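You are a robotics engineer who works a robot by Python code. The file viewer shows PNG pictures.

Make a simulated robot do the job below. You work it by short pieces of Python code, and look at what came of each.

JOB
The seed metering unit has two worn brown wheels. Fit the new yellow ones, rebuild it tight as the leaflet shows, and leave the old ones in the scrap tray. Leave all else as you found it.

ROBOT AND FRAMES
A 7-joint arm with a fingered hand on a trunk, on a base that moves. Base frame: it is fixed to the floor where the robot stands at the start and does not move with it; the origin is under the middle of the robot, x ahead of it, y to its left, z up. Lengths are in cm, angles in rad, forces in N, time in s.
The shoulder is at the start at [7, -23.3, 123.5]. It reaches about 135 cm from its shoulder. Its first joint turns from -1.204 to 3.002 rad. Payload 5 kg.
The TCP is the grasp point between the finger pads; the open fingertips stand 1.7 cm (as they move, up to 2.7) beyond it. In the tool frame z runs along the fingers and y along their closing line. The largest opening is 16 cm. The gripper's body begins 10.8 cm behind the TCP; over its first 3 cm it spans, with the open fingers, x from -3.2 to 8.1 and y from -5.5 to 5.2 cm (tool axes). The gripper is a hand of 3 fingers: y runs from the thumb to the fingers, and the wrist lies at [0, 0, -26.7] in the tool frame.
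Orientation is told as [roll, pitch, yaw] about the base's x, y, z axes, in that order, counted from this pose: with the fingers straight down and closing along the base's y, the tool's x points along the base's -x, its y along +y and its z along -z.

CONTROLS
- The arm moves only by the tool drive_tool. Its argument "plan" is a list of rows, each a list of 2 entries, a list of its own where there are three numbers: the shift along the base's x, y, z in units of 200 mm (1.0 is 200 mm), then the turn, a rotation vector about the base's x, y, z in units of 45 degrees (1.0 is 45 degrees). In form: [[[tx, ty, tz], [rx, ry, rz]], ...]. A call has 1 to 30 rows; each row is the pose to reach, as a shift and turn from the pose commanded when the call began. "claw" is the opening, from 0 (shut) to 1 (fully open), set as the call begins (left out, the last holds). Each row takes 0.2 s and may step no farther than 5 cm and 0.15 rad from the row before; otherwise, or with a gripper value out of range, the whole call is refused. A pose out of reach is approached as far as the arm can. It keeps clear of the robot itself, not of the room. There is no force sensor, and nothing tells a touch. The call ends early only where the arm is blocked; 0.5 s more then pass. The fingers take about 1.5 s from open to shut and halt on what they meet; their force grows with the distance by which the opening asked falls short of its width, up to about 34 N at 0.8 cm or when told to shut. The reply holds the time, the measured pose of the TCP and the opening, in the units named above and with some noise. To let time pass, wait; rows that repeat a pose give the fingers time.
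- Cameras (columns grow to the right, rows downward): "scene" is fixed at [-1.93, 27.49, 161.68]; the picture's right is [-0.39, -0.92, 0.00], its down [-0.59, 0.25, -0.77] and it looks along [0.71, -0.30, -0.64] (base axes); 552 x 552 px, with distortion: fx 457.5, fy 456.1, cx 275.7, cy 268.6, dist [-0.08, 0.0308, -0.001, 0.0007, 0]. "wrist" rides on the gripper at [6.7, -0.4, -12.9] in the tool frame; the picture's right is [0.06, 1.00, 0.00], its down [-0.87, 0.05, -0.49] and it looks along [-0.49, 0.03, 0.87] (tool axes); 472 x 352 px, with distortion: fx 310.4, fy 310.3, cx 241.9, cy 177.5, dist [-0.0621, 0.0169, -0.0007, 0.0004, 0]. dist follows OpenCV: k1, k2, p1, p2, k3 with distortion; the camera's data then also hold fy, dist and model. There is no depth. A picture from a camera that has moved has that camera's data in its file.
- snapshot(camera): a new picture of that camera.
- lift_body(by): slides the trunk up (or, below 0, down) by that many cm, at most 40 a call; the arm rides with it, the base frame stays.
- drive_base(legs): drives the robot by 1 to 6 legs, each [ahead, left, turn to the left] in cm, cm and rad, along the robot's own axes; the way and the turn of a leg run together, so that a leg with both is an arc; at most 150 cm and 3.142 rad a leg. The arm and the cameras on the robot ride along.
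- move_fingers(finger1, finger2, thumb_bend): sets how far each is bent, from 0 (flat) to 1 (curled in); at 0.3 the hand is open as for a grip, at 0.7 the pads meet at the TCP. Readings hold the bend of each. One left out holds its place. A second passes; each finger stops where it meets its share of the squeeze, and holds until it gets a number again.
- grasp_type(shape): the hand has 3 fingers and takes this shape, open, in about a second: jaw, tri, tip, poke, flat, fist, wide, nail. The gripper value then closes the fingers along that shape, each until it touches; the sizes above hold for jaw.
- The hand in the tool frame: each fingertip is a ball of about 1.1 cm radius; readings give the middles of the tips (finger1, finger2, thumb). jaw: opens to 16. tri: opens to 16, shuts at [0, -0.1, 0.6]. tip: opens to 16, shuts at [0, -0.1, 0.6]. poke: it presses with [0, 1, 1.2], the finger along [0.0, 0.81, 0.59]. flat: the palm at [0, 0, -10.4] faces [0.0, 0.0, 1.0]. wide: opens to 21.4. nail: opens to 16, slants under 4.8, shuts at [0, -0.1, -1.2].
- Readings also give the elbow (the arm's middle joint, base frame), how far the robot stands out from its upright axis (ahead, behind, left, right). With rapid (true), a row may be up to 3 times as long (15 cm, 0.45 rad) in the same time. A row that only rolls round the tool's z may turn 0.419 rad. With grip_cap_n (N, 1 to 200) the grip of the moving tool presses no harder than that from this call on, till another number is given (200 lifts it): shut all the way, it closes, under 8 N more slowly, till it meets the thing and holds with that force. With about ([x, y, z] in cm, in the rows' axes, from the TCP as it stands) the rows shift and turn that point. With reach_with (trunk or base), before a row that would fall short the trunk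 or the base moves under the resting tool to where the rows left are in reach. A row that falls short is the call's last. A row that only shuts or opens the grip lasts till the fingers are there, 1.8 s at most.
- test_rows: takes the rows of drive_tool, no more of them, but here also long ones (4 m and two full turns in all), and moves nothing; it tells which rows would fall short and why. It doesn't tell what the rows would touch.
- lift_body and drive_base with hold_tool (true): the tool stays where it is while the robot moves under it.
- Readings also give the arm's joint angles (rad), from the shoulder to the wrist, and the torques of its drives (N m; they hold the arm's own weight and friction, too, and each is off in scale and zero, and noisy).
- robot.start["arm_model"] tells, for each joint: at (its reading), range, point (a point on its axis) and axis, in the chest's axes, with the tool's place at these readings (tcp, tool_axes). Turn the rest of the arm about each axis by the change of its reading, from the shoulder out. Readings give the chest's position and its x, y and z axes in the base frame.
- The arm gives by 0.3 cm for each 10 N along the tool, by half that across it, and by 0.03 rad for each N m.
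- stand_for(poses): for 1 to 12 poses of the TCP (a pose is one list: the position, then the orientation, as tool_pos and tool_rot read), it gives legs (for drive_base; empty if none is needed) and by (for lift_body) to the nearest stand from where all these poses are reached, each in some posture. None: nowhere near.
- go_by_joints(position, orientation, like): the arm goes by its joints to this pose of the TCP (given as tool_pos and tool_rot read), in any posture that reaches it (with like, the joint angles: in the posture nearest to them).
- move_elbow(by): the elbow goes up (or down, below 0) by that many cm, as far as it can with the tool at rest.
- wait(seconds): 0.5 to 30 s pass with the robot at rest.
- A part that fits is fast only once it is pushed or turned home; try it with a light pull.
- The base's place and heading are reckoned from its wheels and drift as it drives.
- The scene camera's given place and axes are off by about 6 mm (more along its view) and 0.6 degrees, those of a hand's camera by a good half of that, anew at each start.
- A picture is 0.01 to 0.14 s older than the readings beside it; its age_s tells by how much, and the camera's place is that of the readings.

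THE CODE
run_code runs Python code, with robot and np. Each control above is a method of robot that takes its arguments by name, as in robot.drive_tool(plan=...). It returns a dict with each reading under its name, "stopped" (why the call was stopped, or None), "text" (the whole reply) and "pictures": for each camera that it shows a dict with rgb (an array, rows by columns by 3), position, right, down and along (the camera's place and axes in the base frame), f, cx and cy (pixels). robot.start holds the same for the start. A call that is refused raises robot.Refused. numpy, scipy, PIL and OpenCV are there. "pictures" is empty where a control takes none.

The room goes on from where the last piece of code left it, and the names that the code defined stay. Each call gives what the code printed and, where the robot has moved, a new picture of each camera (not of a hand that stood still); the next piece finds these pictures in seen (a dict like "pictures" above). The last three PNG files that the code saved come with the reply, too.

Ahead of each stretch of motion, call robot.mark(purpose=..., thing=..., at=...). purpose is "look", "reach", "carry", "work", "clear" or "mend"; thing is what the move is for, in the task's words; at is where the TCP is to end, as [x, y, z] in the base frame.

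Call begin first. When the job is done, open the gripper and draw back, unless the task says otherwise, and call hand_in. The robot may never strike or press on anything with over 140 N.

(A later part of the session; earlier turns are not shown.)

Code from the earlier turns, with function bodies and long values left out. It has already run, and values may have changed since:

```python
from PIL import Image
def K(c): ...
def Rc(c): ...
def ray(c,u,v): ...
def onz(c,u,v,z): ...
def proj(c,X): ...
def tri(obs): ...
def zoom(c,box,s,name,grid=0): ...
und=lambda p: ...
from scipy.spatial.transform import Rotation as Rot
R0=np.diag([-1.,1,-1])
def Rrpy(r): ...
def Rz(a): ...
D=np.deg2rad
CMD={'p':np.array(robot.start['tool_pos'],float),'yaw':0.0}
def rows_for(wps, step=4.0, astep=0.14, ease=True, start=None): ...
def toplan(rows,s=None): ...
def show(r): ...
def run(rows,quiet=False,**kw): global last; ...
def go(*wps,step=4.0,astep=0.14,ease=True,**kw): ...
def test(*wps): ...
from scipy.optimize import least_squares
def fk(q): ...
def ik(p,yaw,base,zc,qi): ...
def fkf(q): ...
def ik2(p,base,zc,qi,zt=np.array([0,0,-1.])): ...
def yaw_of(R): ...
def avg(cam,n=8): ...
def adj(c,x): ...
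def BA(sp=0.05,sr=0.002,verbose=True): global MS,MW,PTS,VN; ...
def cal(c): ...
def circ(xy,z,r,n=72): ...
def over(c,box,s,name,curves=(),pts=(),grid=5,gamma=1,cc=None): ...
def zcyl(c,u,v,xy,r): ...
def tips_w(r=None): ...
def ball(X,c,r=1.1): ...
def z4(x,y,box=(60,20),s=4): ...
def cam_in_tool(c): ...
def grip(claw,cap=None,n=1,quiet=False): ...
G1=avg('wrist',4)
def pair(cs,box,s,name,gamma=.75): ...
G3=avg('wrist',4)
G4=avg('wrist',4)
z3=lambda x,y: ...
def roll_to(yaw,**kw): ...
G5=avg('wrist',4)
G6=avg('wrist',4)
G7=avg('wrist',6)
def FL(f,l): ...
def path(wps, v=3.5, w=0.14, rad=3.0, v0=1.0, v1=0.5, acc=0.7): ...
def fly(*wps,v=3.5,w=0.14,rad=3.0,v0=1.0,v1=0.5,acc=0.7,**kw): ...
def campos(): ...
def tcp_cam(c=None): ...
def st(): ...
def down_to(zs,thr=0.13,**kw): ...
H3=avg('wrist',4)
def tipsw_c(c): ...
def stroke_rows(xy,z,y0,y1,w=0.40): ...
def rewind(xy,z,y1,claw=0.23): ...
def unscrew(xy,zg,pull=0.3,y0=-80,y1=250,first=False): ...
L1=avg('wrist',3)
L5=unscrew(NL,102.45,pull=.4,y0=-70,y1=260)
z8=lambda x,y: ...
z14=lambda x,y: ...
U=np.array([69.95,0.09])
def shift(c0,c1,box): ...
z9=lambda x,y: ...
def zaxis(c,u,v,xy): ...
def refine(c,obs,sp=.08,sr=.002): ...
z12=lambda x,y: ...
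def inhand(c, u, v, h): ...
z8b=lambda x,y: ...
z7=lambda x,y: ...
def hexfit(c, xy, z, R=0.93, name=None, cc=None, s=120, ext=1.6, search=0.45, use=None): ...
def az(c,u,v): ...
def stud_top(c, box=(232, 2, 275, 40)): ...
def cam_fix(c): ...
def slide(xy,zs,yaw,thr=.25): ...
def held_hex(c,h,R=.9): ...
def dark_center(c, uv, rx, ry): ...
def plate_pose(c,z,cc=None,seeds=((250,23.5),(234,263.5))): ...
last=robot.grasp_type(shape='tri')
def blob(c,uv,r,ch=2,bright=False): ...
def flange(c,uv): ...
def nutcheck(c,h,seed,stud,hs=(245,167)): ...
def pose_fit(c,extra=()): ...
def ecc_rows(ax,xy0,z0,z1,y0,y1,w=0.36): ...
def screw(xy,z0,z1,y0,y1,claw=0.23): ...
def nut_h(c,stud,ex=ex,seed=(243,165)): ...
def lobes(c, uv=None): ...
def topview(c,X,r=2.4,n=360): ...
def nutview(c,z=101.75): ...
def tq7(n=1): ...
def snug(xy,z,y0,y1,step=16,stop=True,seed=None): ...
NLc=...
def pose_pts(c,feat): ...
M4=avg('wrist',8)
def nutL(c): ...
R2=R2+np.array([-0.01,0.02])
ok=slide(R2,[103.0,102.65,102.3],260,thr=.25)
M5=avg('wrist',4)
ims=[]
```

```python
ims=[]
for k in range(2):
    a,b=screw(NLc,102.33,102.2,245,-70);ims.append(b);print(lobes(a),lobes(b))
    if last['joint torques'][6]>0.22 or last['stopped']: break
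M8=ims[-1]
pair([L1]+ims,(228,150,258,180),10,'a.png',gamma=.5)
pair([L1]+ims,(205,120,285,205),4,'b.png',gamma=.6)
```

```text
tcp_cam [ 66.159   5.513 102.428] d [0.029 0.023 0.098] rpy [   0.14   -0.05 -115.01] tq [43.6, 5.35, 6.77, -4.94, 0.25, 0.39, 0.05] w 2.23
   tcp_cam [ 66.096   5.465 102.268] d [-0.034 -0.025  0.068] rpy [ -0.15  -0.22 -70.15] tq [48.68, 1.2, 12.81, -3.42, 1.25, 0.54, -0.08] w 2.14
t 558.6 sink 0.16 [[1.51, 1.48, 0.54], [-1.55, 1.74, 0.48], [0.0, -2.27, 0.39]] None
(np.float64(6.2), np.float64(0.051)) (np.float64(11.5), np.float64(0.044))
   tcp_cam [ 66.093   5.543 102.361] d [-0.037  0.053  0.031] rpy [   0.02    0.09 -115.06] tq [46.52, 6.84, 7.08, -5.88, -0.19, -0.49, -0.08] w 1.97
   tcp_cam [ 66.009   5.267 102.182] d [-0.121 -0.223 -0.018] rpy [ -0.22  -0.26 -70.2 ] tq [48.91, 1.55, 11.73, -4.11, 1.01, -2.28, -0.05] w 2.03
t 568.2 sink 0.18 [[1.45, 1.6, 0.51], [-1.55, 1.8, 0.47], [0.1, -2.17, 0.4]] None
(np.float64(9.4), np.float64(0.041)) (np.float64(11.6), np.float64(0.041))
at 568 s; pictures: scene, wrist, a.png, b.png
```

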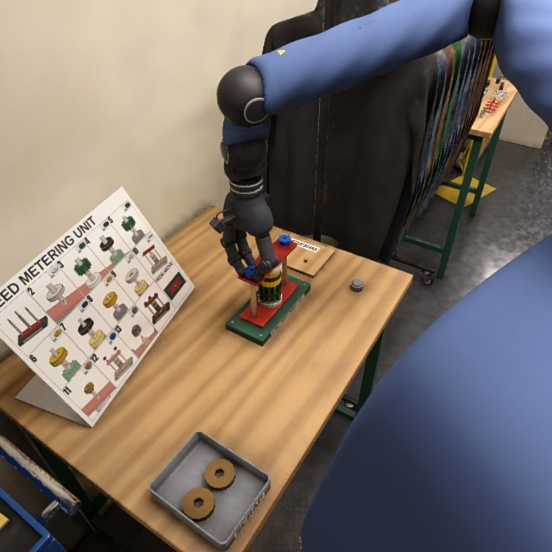

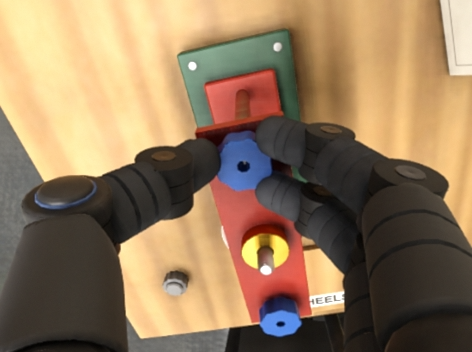

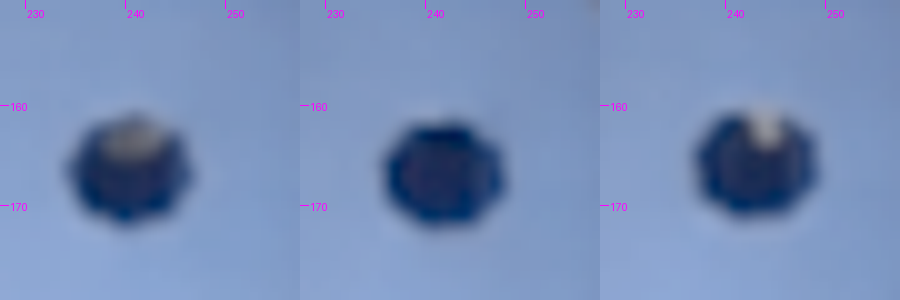

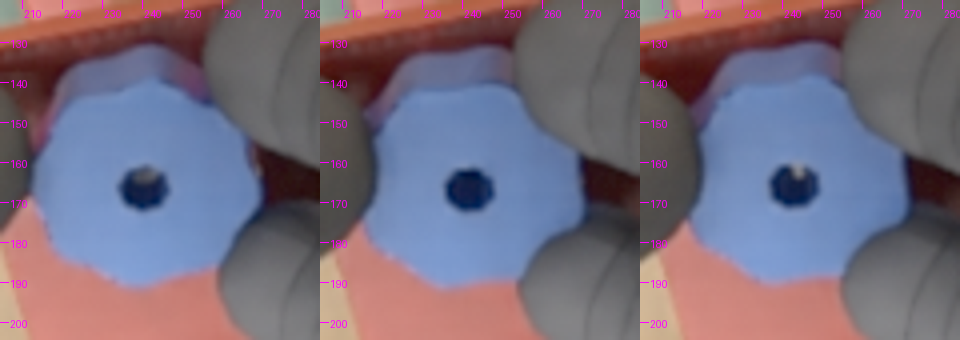

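```python
def tighten(xy,z,y1,step=30,lob=True):
    out=[]
    while np.rad2deg(CMD['yaw'])>y1+.5:
        y0=np.rad2deg(CMD['yaw']);s=step if last['joint torques'][6]<0.15 else 16;yv=max(y1,y0-s)
        run([np.r_[xy,z,D((y0+yv)/2)],np.r_[xy,z,D(yv)]],quiet=True);c=avg('wrist',2);out.append(c)
        lb=lobes(c)[0] if lob else 0
        print('yaw %.0f lobes %.1f rel %.1f'%(yv,lb,(lb-yv)%45),'tq',last['joint torques'][3:],'f1',last['fingertips'][0],last['stopped'])
        tq=last['joint torques']
        if last['stopped'] or abs(tq[6])>1.0 or last['fingertips'][0][1]<0.95 or np.hypot(tq[4],tq[5])>4: break
    return out
rewind(NLc,102.3,250);grip(0.0,quiet=True);st();c=avg('wrist',2);print(lobes(c),(lobes(c)[0]-250)%45)
run(stroke_rows(NLc,102.24,250,80),quiet=True);st();c=avg('wrist',2);print(lobes(c),(lobes(c)[0]-80)%45,last['fingertips'])
Zs=tighten(NLc,102.22,-70)
pair(Zs[-4:],(205,120,285,205),4,'b.png',gamma=.6)
```

```text
tcp_cam [ 66.054   5.409 102.263] d [-0.076 -0.081 -0.037] rpy [   0.12    0.01 -109.81] tq [45.74, 6.14, 7.79, -5.54, -0.09, -0.22, -0.08] w 1.82
(np.float64(10.0), np.float64(0.043)) 30.0
   tcp_cam [ 66.276   5.333 102.164] d [ 0.146 -0.157 -0.076] rpy [-0.13 -0.02 79.68] tq [47.56, -0.66, 14.94, -2.25, 2.73, 2.21, -0.29] w 1.82
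(np.float64(26.3), np.float64(0.024)) 36.3 [[1.49, 1.73, 0.59], [-1.46, 1.96, 0.52], [0.01, -2.02, 0.53]]
yaw 50 lobes 37.7 rel 32.7 tq [-1.71, 3.55, 1.77, 0.08] f1 [1.53, 1.64, 0.73] None
yaw 20 lobes 12.0 rel 37.0 tq [-3.02, 4.03, 0.37, 0.08] f1 [1.47, 1.58, 0.52] None
at 579 s; pictures: scene, wrist, b.png
```

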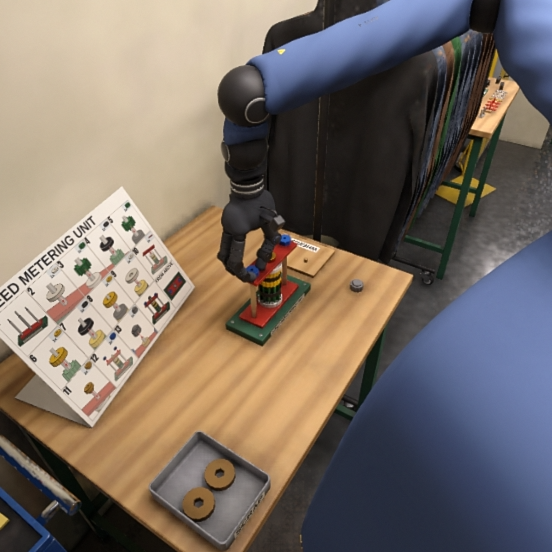

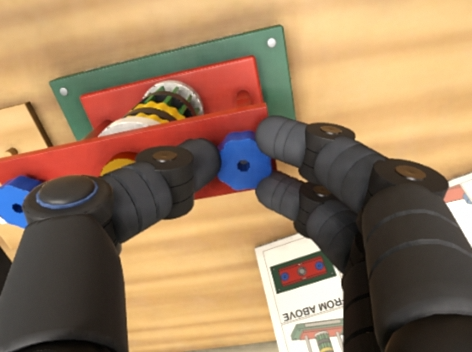

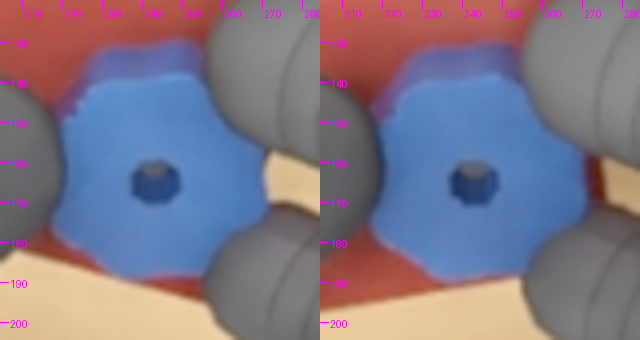

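```python
def tighten(xy,z,y1,step=30,lob=True,side=6):
    out=[]
    while np.rad2deg(CMD['yaw'])>y1+.5:
        y0=np.rad2deg(CMD['yaw']);s=step if last['joint torques'][6]<0.15 else 16;yv=max(y1,y0-s)
        run([np.r_[xy,z,D((y0+yv)/2)],np.r_[xy,z,D(yv)]],quiet=True);c=avg('wrist',2);out.append(c)
        lb=lobes(c)[0] if lob else 0
        print('yaw %.0f lobes %.1f rel %.1f'%(yv,lb,(lb-yv)%45),'tq',last['joint torques'][3:],'f1',last['fingertips'][0],last['stopped'])
        tq=last['joint torques']
        if last['stopped'] or abs(tq[6])>1.0 or last['fingertips'][0][1]<0.85 or np.hypot(tq[4],tq[5])>side: break
    return out
Zs=tighten(NLc,102.22,-72)
pair(Zs[-4:],(205,120,285,205),4,'b.png',gamma=.6)
```

```text
yaw -10 lobes 27.5 rel 37.5 tq [-4.99, 2.5, -1.23, 0.06] f1 [1.47, 1.58, 0.52] None
yaw -40 lobes 43.2 rel 38.2 tq [-4.46, 1.52, -1.49, 0.11] f1 [1.47, 1.58, 0.52] None
yaw -70 lobes 14.7 rel 39.7 tq [-5.13, 0.6, -1.82, 0.58] f1 [1.47, 1.58, 0.52] None
yaw -72 lobes 14.1 rel 41.1 tq [-3.98, 0.9, -0.76, 0.31] f1 [1.47, 1.58, 0.52] None
at 582 s; pictures: scene, wrist, b.png
```

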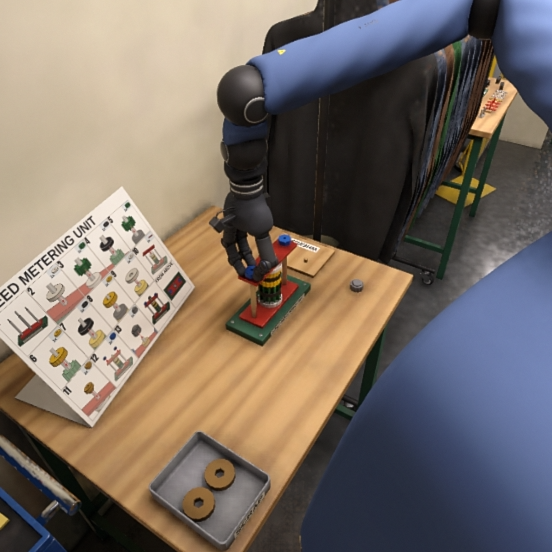

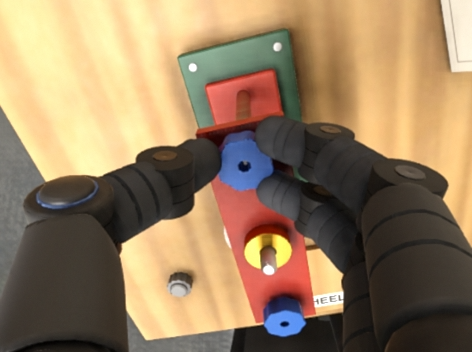

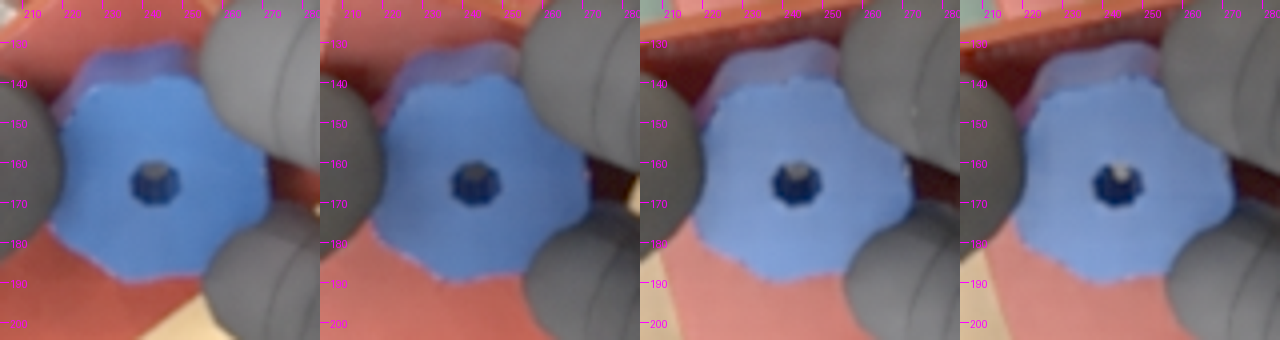

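```python
rewind(NLc,102.28,25);Y0=avg('wrist',3);print('open',lobes(Y0));grip(0.0,quiet=True);st()
Zs=tighten(NLc,102.25,-60,step=16,side=5)
pair(Zs[-4:],(205,120,285,205),4,'b.png',gamma=.6)
```

```text
open (np.float64(12.0), np.float64(0.041))
   tcp_cam [ 66.138   5.58  102.222] d [ 0.008  0.09  -0.058] rpy [ 0.09  0.17 24.8 ] tq [48.56, 3.7, 11.06, -4.52, -0.35, -0.19, -0.13] w 1.96
yaw 9 lobes 11.9 rel 2.9 tq [-6.43, -0.06, -1.93, 0.24] f1 [1.58, 1.19, 0.59] None
yaw -7 lobes 0.4 rel 7.4 tq [-6.34, -0.85, -1.83, 0.37] f1 [1.55, 1.1, 0.57] None
yaw -23 lobes 42.2 rel 20.2 tq [-7.35, -1.35, -3.15, 0.27] f1 [1.43, 0.92, 0.45] None
yaw -39 lobes 42.1 rel 36.1 tq [-8.51, -3.09, -4.62, 0.3] f1 [1.53, 0.57, 0.49] None
at 590 s; pictures: scene, wrist, b.png
```

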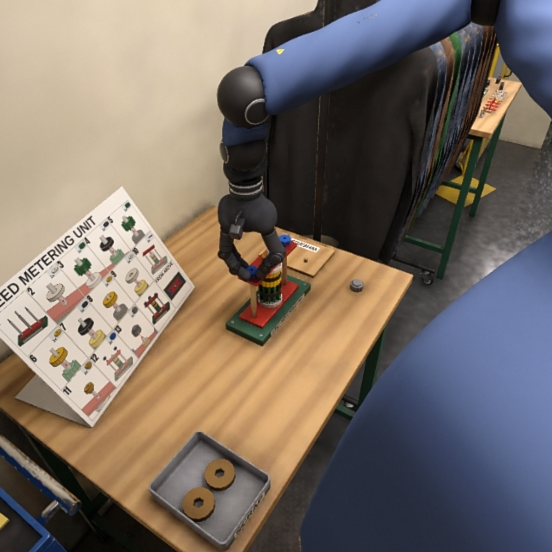

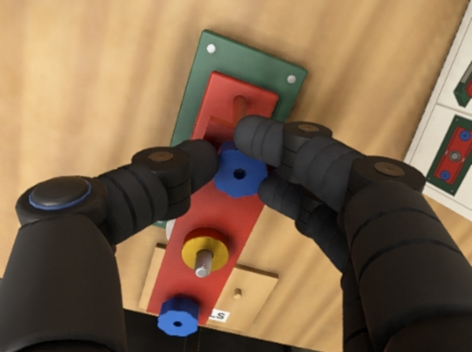

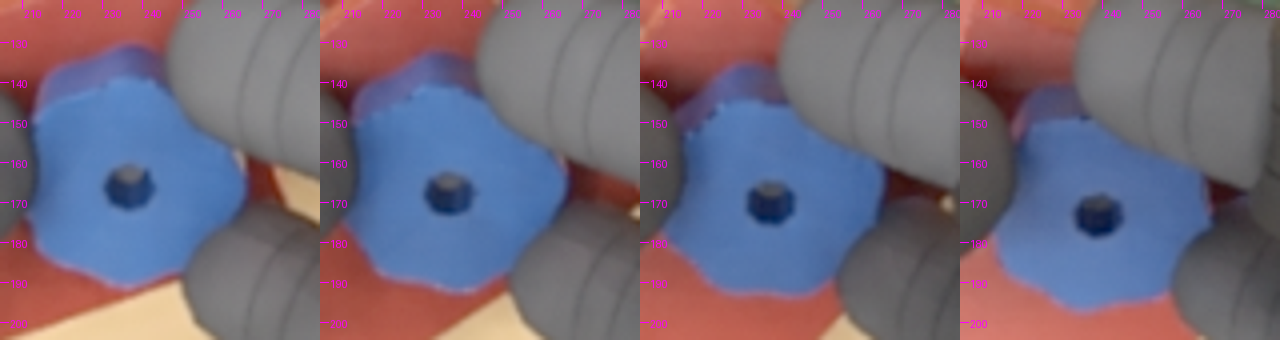

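```python
rewind(NLc,102.28,12,claw=0.24);Y1=avg('wrist',4);print('open',lobes(Y1),last['fingertips'])
grip(0.065,quiet=True,n=2);st();print(last['fingertips'],last['bend'])
def creep(xy,z,y1,step=10,lob=True,tmax=0.9,side=5):
    out=[]
    while np.rad2deg(CMD['yaw'])>y1+.5:
        y0=np.rad2deg(CMD['yaw']);yv=max(y1,y0-step)
        run([np.r_[xy,z,D(yv)]],quiet=True);c=avg('wrist',4);out.append(c)
        lb=lobes(c)[0] if lob else 0
        ya=np.rad2deg(Rot.from_matrix(tcp_cam(c)[1]@R0.T).as_euler('xyz'))[2]
        print('yaw %.0f lag %.2f lobes %.1f rel %.1f'%(yv,(ya-yv+180)%360-180,lb,(lb-yv)%45),'tq',last['joint torques'][3:],'tips',[f[1] for f in last['fingertips']],last['stopped'])
        tq=last['joint torques']
        if last['stopped'] or abs(tq[6])>tmax or last['fingertips'][0][1]<0.85 or np.hypot(tq[4],tq[5])>side: break
    return out
Zs=creep(NLc,102.25,-38)
pair(Zs[-5:],(205,120,285,205),3,'b.png',gamma=.6)
```

```text
open (np.float64(0.4), np.float64(0.045)) [[1.5, 3.04, 0.66], [-1.48, 2.99, 0.69], [0.0, -3.1, 0.47]]
   tcp_cam [ 66.115   5.235 102.142] d [-0.015 -0.255 -0.138] rpy [ 0.06 -0.   12.04] tq [48.98, 0.78, 13.92, -3.74, 2.32, 0.58, -0.17] w 2.42
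[[1.48, 1.74, 0.39], [-1.43, 1.77, 0.53], [-0.02, -2.13, 0.43]] [0.68, 0.67, 0.64]
yaw 2 lag 0.86 lobes 44.2 rel 42.2 tq [-5.72, 2.62, -1.06, 0.34] tips [1.52, 1.77, -2.28] None
yaw -8 lag 0.62 lobes 41.5 rel 4.5 tq [-6.73, 2.33, -2.4, 0.37] tips [1.45, 1.9, -2.28] None
yaw -18 lag 0.93 lobes 34.5 rel 7.5 tq [-6.5, 2.22, -2.76, 0.32] tips [1.24, 2.04, -2.17] None
yaw -28 lag 1.05 lobes 40.4 rel 23.4 tq [-8.17, 1.21, -4.64, 0.32] tips [1.08, 2.04, -2.17] None
yaw -38 lag 1.22 lobes 42.3 rel 35.3 tq [-9.05, -0.38, -5.61, 0.16] tips [0.87, 2.13, -2.17] None
at 597 s; pictures: scene, wrist, b.png
```

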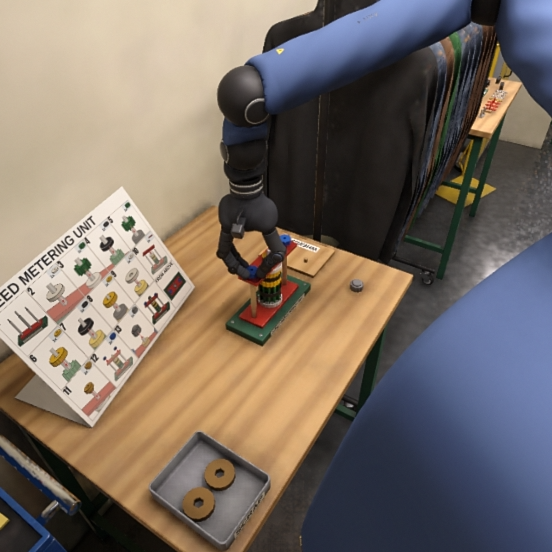

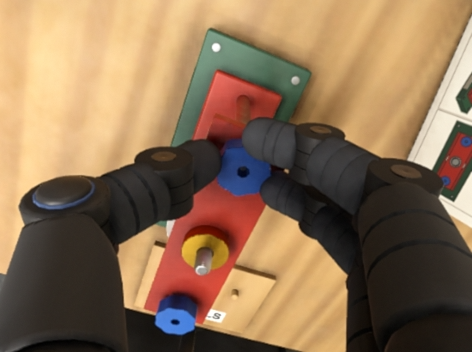

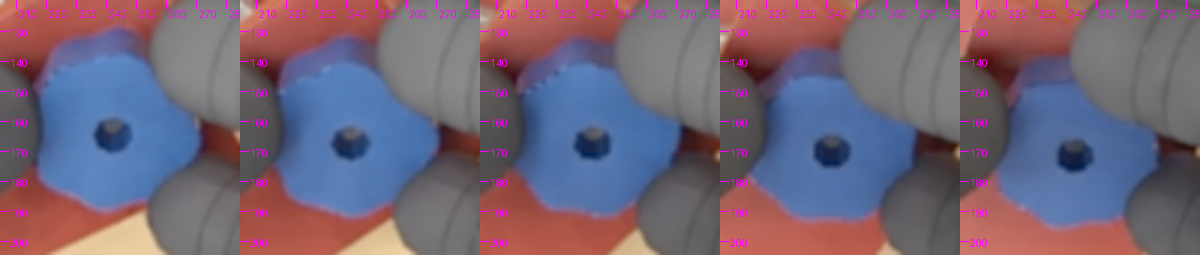

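```python
run([np.r_[NLc,102.28,CMD['yaw']]]*4,claw=0.24,quiet=True);YA=avg('wrist',4);print('before',lobes(YA))
run(stroke_rows(NLc,102.28,-38,13),quiet=True)
grip(0.0,quiet=True);st();print(last['fingertips'])
run([np.r_[NLc,102.25,D(13-23)],np.r_[NLc,102.25,D(13-46)]],quiet=True);st();print(last['fingertips'])
c=avg('wrist',2);print(lobes(c))
run([np.r_[NLc,102.28,D(-33)]]*2+[np.r_[NLc,102.28,D(-33)]]*2,claw=0.24,quiet=True);YB=avg('wrist',4);print('after',lobes(YB))
Image.fromarray(np.hstack([nutview(c) for c in (Y0,Y1,YA,YB)])).save('b.png')
```

```text
before (np.float64(44.1), np.float64(0.045))
   tcp_cam [ 66.177   5.577 102.196] d [ 0.047  0.087 -0.084] rpy [ 0.1  -0.02 12.94] tq [48.85, 4.6, 10.63, -2.93, -0.09, -0.12, -0.03] w 1.95
[[1.49, 1.36, 0.65], [-1.46, 1.48, 0.66], [0.09, -2.64, 0.5]]
   tcp_cam [ 65.861   5.645 102.306] d [-0.269  0.155  0.056] rpy [ -0.03  -0.04 -32.2 ] tq [52.02, 7.53, 10.99, -7.52, -1.8, -3.22, 0.28] w 1.81
[[1.59, 0.73, 0.4], [-1.46, 1.89, 0.78], [-0.06, -2.41, 0.27]]
(np.float64(42.3), np.float64(0.038))
after (np.float64(43.3), np.float64(0.043))
at 605 s; pictures: scene, wrist, b.png
```

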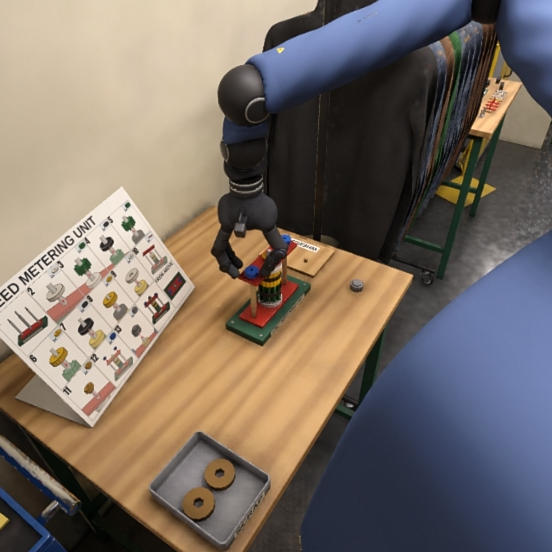

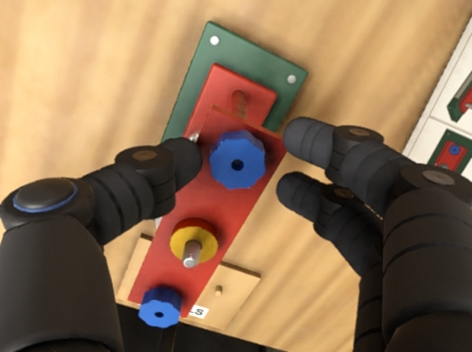

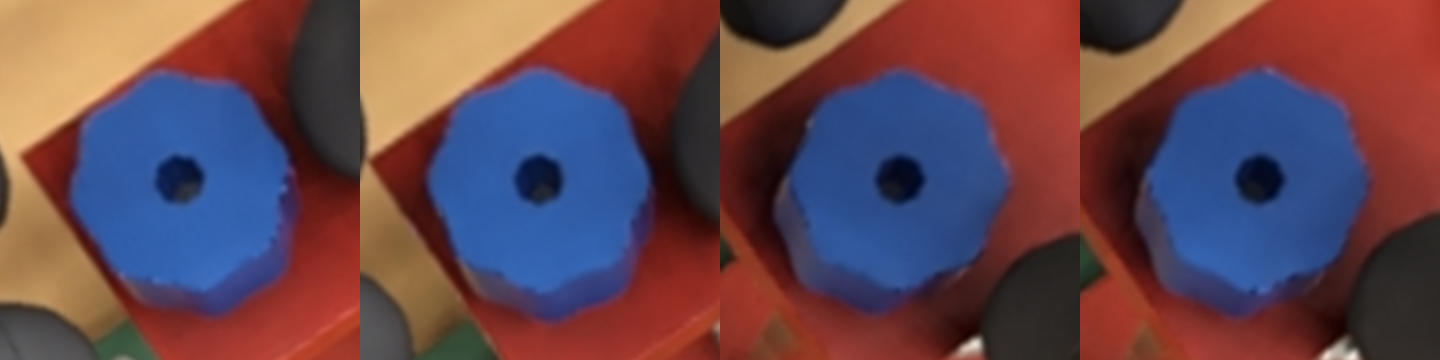

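```python
robot.mark(purpose='clear',thing='second blue nut',at=[66.13,5.49,106.5])
A3=np.array([68.13,-22.49])+np.array([0.2,-0.1])
robot.mark(purpose='reach',thing='grey cap nut',at=[*A3,86.82])
fly((*NLc,107,-20),(66.5,-14,106.5,70),(*A3,99,115),(*A3,90.0,125),claw=0.30,v=3.5,v1=0.8,quiet=True);st()
C1=avg('wrist',5)
pair([H3,C1],(190,100,300,220),5,'a.png')
```

```text
tcp_cam [ 68.222 -22.534  90.013] d [-0.108  0.056  0.013] rpy [  0.19   0.01 125.06] tq [45.94, -3.58, 10.9, -0.91, 0.07, -0.06, -0.06] w 4.89
at 610 s; pictures: scene, wrist, a.png
```

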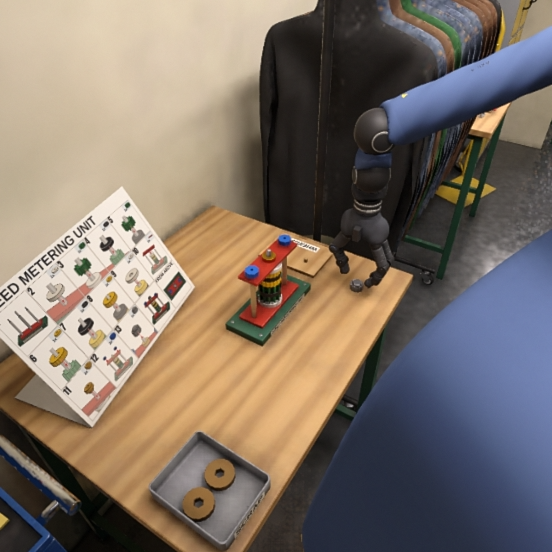

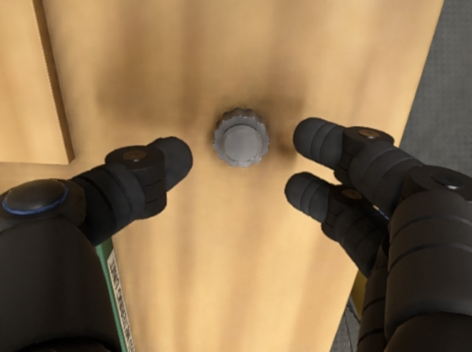

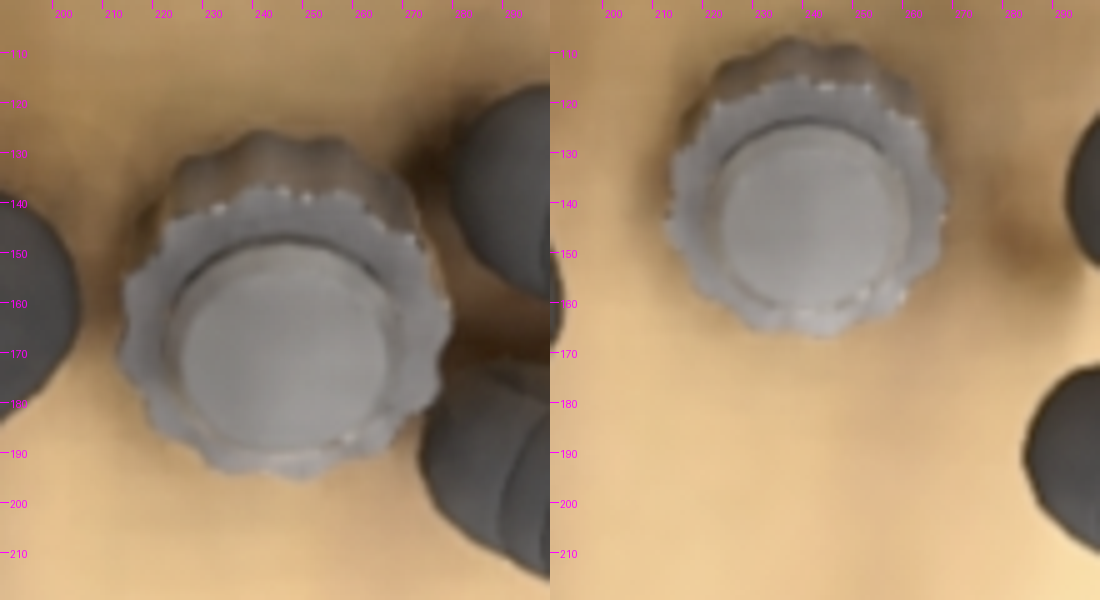

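```python
e,et=inhand(C1,240.8,141.0,86.68-90.0);print(e,et)
A3=A3+e
go((*A3,86.85,125),step=1.4,claw=0.27,quiet=True);st()
grip(0.0,quiet=True,n=2);st();print(last['fingertips'])
C2=avg('wrist',3)
if 2.1<last['width']<2.9:
    Uk=np.array([69.97,0.05])
    robot.mark(purpose='carry',thing='grey cap nut',at=[69.97,0.05,103.0])
    fly((*A3,92,128),(*A3,105,175),(68,-10,108,215),(*Uk,107.6,240),(*Uk,106.8,245),v=3.5,v1=0.5,quiet=True);st();print(last['fingertips'])
    C3=avg('wrist',8)
    pair([C2,G7,C3],(195,100,295,220),4,'a.png')
```

```text
[-0.011 -0.059] [0.042 0.032 3.32 ]
   tcp_cam [ 68.167 -22.544  86.926] d [-0.152  0.106  0.076] rpy [  0.17  -0.02 124.89] tq [45.31, -2.88, 10.15, -0.96, -0.09, -0.17, -0.1] w 4.32
   tcp_cam [ 68.251 -22.53   86.853] d [-0.067  0.12   0.003] rpy [  0.01  -0.01 125.07] tq [43.3, -2.5, 9.35, -1.12, -0.16, 0.41, -0.12] w 2.46
[[1.48, 2.22, 0.73], [-1.54, 2.4, 0.69], [0.0, -2.63, 0.45]]
   tcp_cam [ 69.912  -0.024 106.694] d [-0.058 -0.074 -0.106] rpy [  -0.29    0.13 -115.16] tq [47.63, 1.39, 10.7, -4.89, 0.23, -0.19, -0.19] w 2.47
[[1.5, 1.87, 0.54], [-1.48, 2.3, 0.57], [0.02, -2.13, 0.45]]
at 617 s; pictures: scene, wrist, a.png
```

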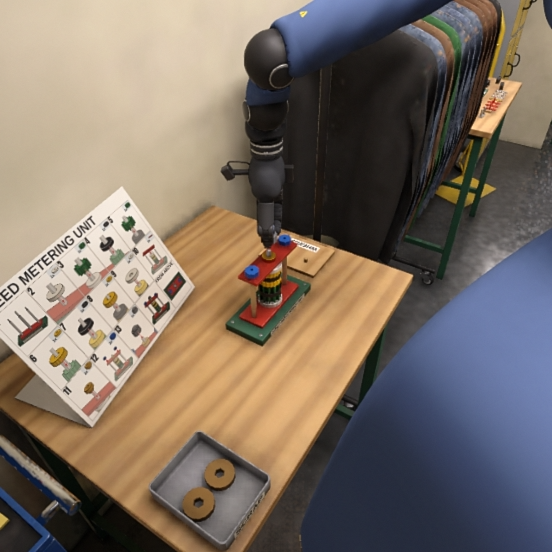

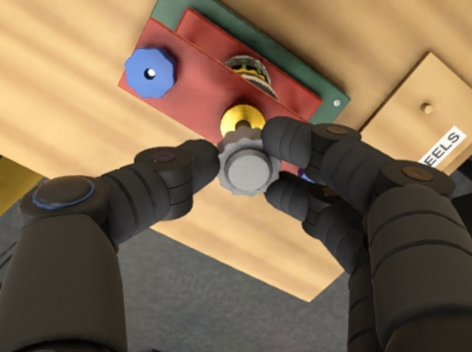

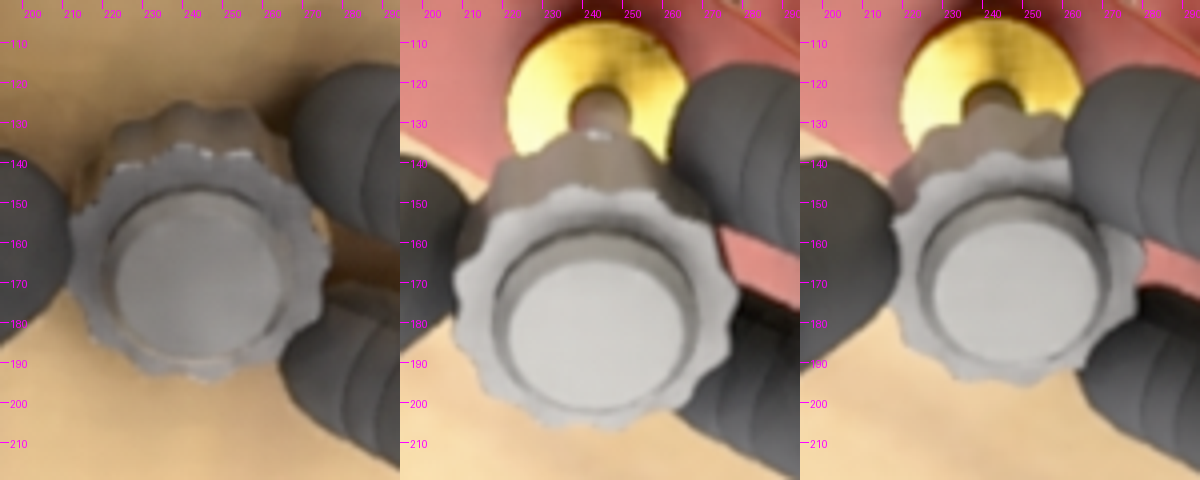

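```python
from scipy.ndimage import map_coordinates
def edgefit(c,X0,r0,fn,angs,dr=.35,sign=-1,cc=None,fixr=None):
    cc=cc or cal(c);g=fn(c['rgb'].astype(float));X=np.array(X0,float);r=r0
    for it in range(3):
        pts=[];rs=np.arange(r-dr,r+dr,.01)
        for t in np.deg2rad(angs):
            P=X+np.c_[rs*np.cos(t),rs*np.sin(t),0*rs];uv=proj(cc,P);s=map_coordinates(g,uv[:,::-1].T,order=3)
            d=sign*np.gradient(np.convolve(s,np.ones(5)/5,'same'))[4:-4];pts.append(P[4+d.argmax(),:2])
        pts=np.array(pts)
        s=least_squares(lambda x:np.r_[np.linalg.norm(pts-x[:2],axis=1)-x[2],0 if fixr is None else 10*(x[2]-fixr)],[*X[:2],r],loss='soft_l1',f_scale=.02)
        X[:2]=s.x[:2];r=s.x[2];dr=.2
    return X,r
def capcheck(c,h,seed):
    cc=cal(c);p,R=tcp_cam(c);ya=np.rad2deg(c['cmd'][3])
    Xb=onz(cc,*seed,p[2]+h)
    Xb,rb=edgefit(c,Xb,1.0,lambda a:a.mean(2),np.arange(0,360,10),dr=.15)
    Xf,rf=edgefit(c,np.r_[U[:2],101.0],1.48,lambda a:a[...,1],ya+180+np.arange(-75,76,6),fixr=1.48)
    print('tcp',p,'boss',Xb,round(rb,3),'flange',Xf,round(rf,3),'cap-shaft',(Xb-Xf)[:2],'inhand',R.T@(Xb-p))
    return Xb,rb,Xf,rf
r7=capcheck(G7,0.95,(243,183));r3=capcheck(C3,0.22,(248,172))
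over(C3,(205,95,295,205),9,'a.png',[circ(r3[0][:2],r3[0][2],r3[1]),circ(r3[2][:2],101,r3[3]),circ(r3[0][:2],r3[0][2]-0.38,1.65),circ(r3[0][:2],r3[0][2]-2.05,1.65)])
over(G7,(200,95,290,215),9,'b.png',[circ(r7[0][:2],r7[0][2],r7[1]),circ(r7[2][:2],101,r7[3]),circ(r7[0][:2],r7[0][2]-0.38,1.65),circ(r7[0][:2],r7[0][2]-2.05,1.65)])
```

```text
tcp [ 69.7    -0.03  106.457] boss [ 69.707  -0.426 107.407] 1.012 flange [ 69.958  -0.043 101.   ] 1.479 cap-shaft [-0.251 -0.382] inhand [-0.351  0.17  -0.952]
tcp [ 69.912  -0.024 106.694] boss [ 70.216  -0.338 106.914] 0.987 flange [ 70.065  -0.003 101.   ] 1.479 cap-shaft [ 0.151 -0.336] inhand [-0.155  0.408 -0.222]
at 617 s; pictures: a.png, b.png
```

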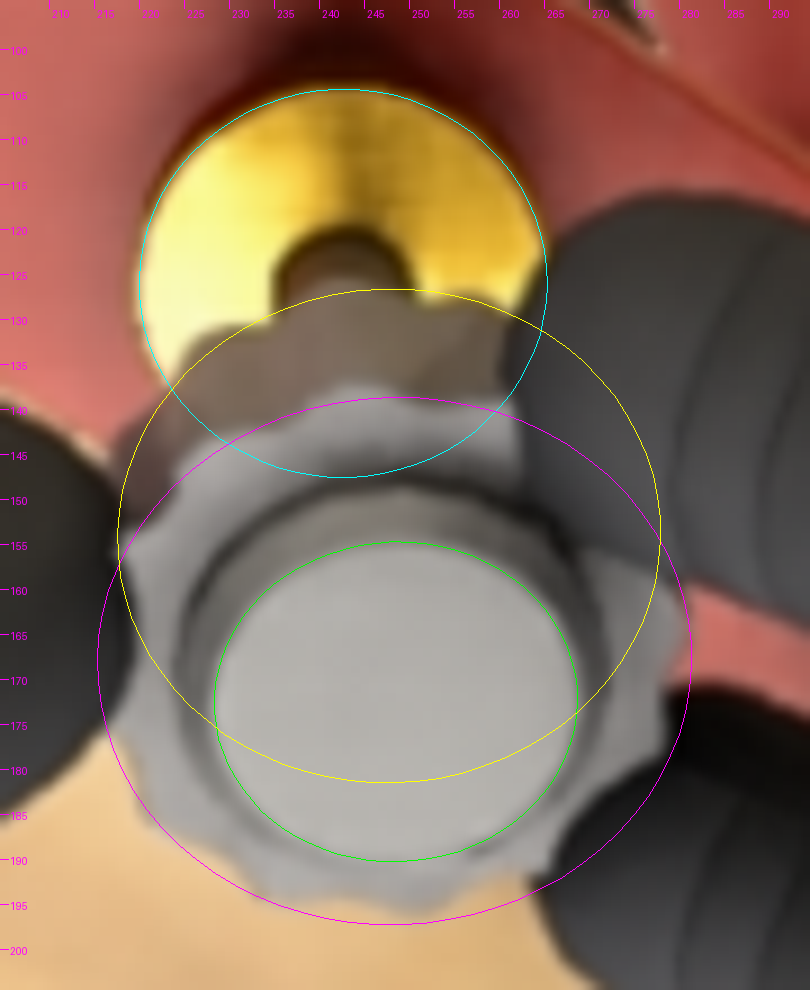

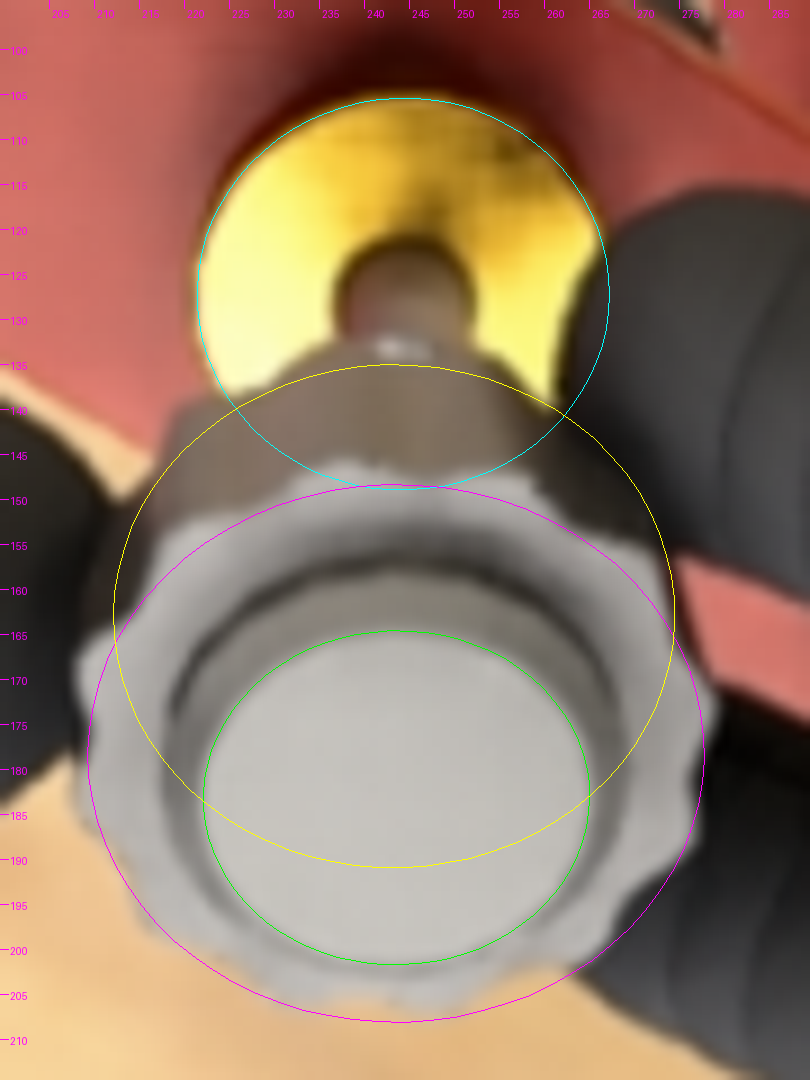

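```python
R3=Uk+np.array([-0.21,0.13])
go((*R3,104.9,245),step=0.8,quiet=True);st()
C4=avg('wrist',5)
def capoff(c):
    cc=cal(c);p,R=tcp_cam(c);ya=np.rad2deg(c['cmd'][3])
    Xb,rb=edgefit(c,onz(cc,248,172,p[2]+0.5),0.97,lambda a:a.mean(2),np.arange(0,360,10),dr=.15)
    Xf,rf=edgefit(c,np.r_[U[:2],101.0],1.48,lambda a:a[...,1],ya+180+np.arange(-60,61,5),fixr=1.48)
    return (Xb-Xf)[:2],R.T@(Xb-p)
print(capoff(C3),capoff(C4))
pair([C3,C4],(195,95,295,215),5,'a.png')
```

```text
tcp_cam [ 69.742   0.083 104.96 ] d [-0.018 -0.097  0.06 ] rpy [  -0.33   -0.   -115.14] tq [48.16, 1.85, 10.05, -4.95, 0.09, -0.17, -0.19] w 2.36
(array([ 0.198, -0.194]), array([-0.005,  0.389, -0.502])) (array([0.054, 0.011]), array([ 0.007,  0.383, -0.502]))
at 619 s; pictures: scene, wrist, a.png
```

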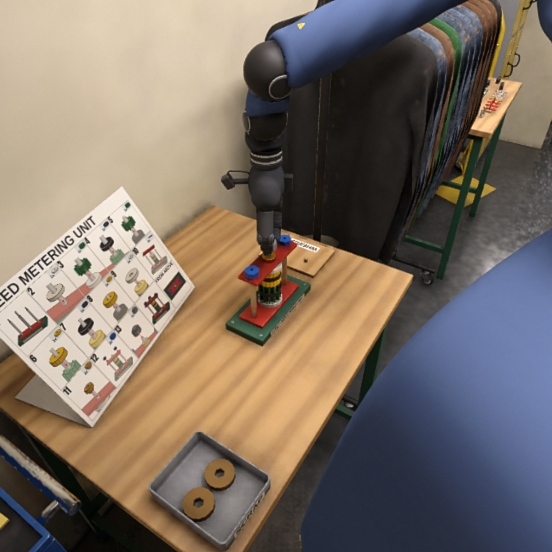

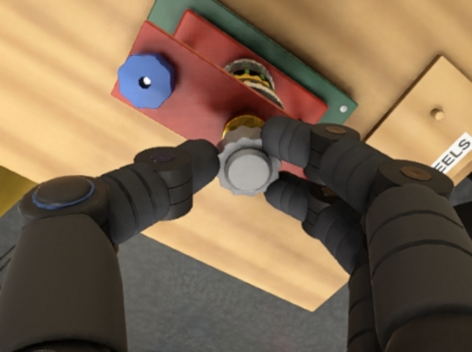

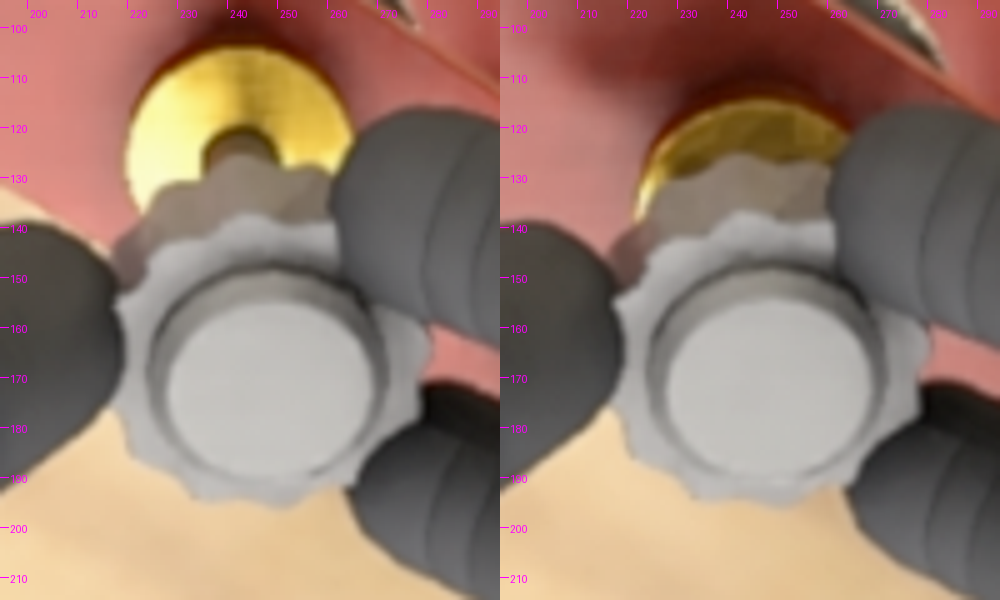

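```python
R3=R3+np.array([-0.04,-0.04])
def slide2(xy,zs,yaw,base):
    for z in zs:
        slide(xy,[z],yaw,thr=9);p=tcp_cam()[0]
        if p[2]-z>0.22 or last['joint torques'][0]<base-2.8: return z
    return None
zc=slide2(R3,[104.2,103.6,103.2,102.95,102.75],245,48.3);print(zc,last['fingertips'])
C5=avg('wrist',5)
pair([G3,C5],(195,95,295,215),5,'a.png')
```

```text
104.2   tcp_cam [ 69.641   0.064 104.298] d [-0.079 -0.076  0.098] rpy [  -0.35    0.18 -115.2 ] tq [47.81, 1.43, 10.23, -5.12, -0.04, 0.02, -0.1] w 2.36
103.6   tcp_cam [ 69.617   0.247 103.729] d [-0.103  0.107  0.129] rpy [  -0.25    0.09 -115.24] tq [44.98, 1.26, 8.56, -3.58, -0.29, 0.8, -0.11] w 2.36
103.6 [[1.54, 1.8, 0.54], [-1.48, 2.3, 0.57], [0.02, -2.13, 0.45]]
at 621 s; pictures: scene, wrist, a.png
```

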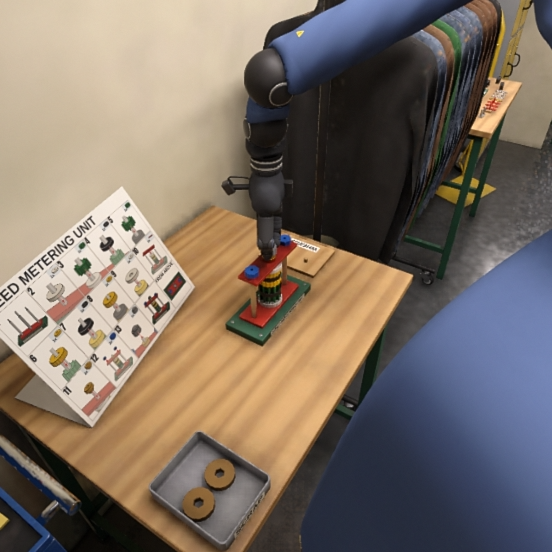

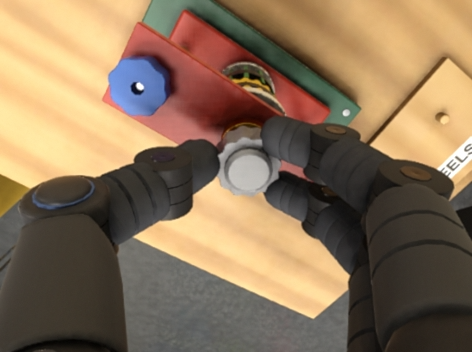

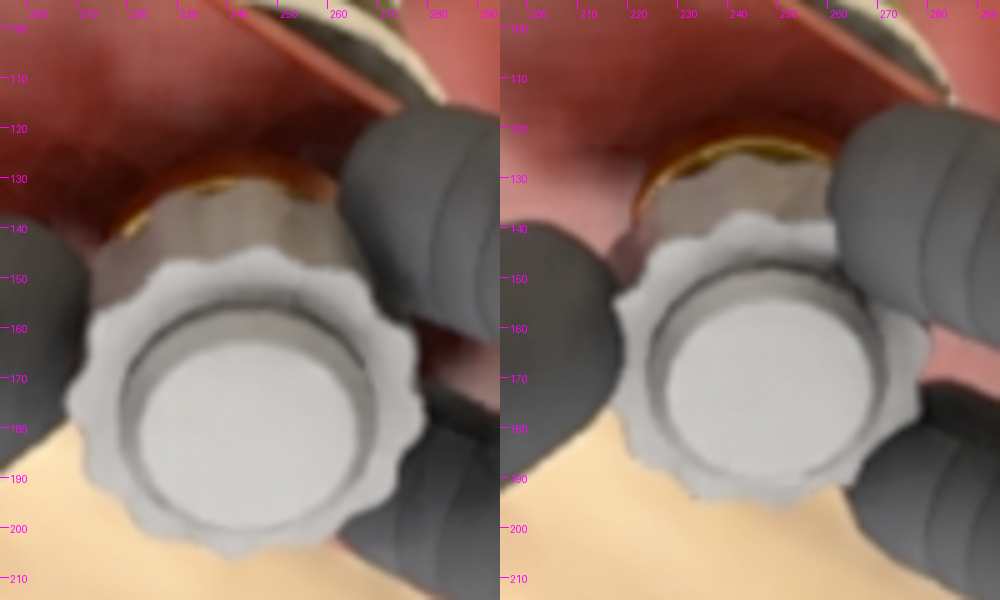

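```python
slide(R3,[103.35],245,thr=9);print(last['fingertips'])
C6=avg('wrist',4)
pair([G4,G6,C5,C6],(205,110,285,210),4,'a.png')
```

```text
103.35   tcp_cam [ 69.867   0.152 103.684] d [0.147 0.012 0.334] rpy [  -0.17    0.32 -115.14] tq [43.31, 1.71, 7.58, -2.69, -0.78, 0.9, -0.08] w 2.39
[[1.54, 1.8, 0.54], [-1.48, 2.3, 0.57], [0.02, -2.13, 0.45]]
at 621 s; pictures: scene, wrist, a.png
```

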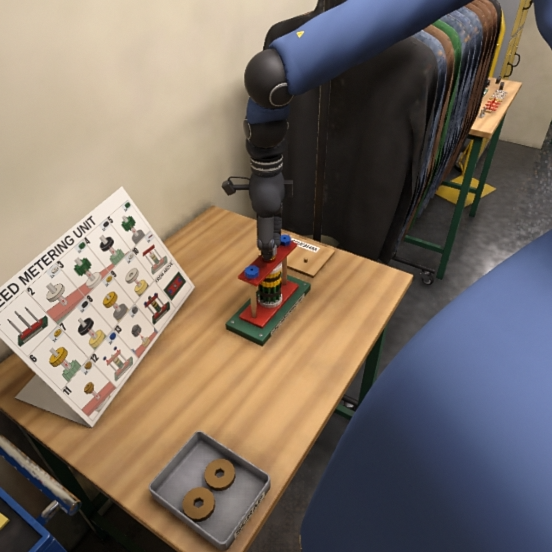

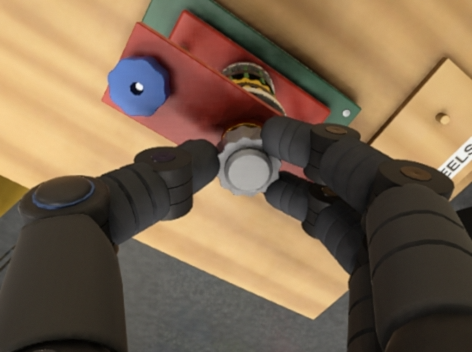

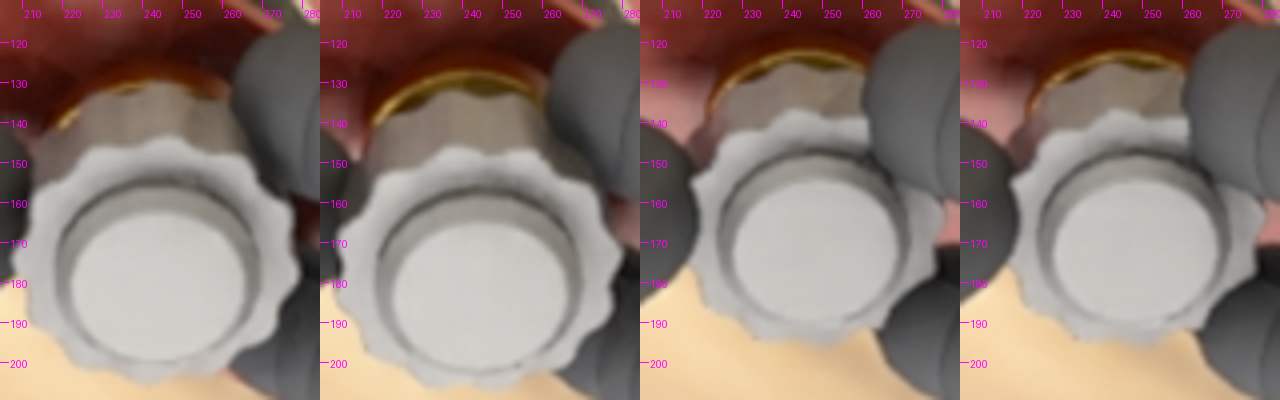

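```python
robot.mark(purpose='work',thing='grey cap nut',at=[69.97,0.05,102.8])
run([np.r_[R3,103.45,D(245)]]+ecc_rows(Uk,R3,103.45,103.2,245,-70),rapid=True,quiet=True);st();print(last['fingertips'],last['time'],last['joint angles'])
C7=avg('wrist',4)
pair([G1,G5,C7],(205,110,285,210),4,'a.png')
```

```text
tcp_cam [ 69.593   0.088 103.125] d [-0.136  0.151 -0.075] rpy [ -0.09   0.4  -70.23] tq [50.53, 2.74, 9.98, -3.66, -1.48, -0.42, -0.01] w 2.41
[[1.54, 1.8, 0.54], [-1.49, 2.21, 0.45], [0.02, -2.13, 0.45]] 625.4 [1.932, 0.358, -1.922, 1.895, -1.253, 0.25, 2.745]
at 625 s; pictures: scene, wrist, a.png
```

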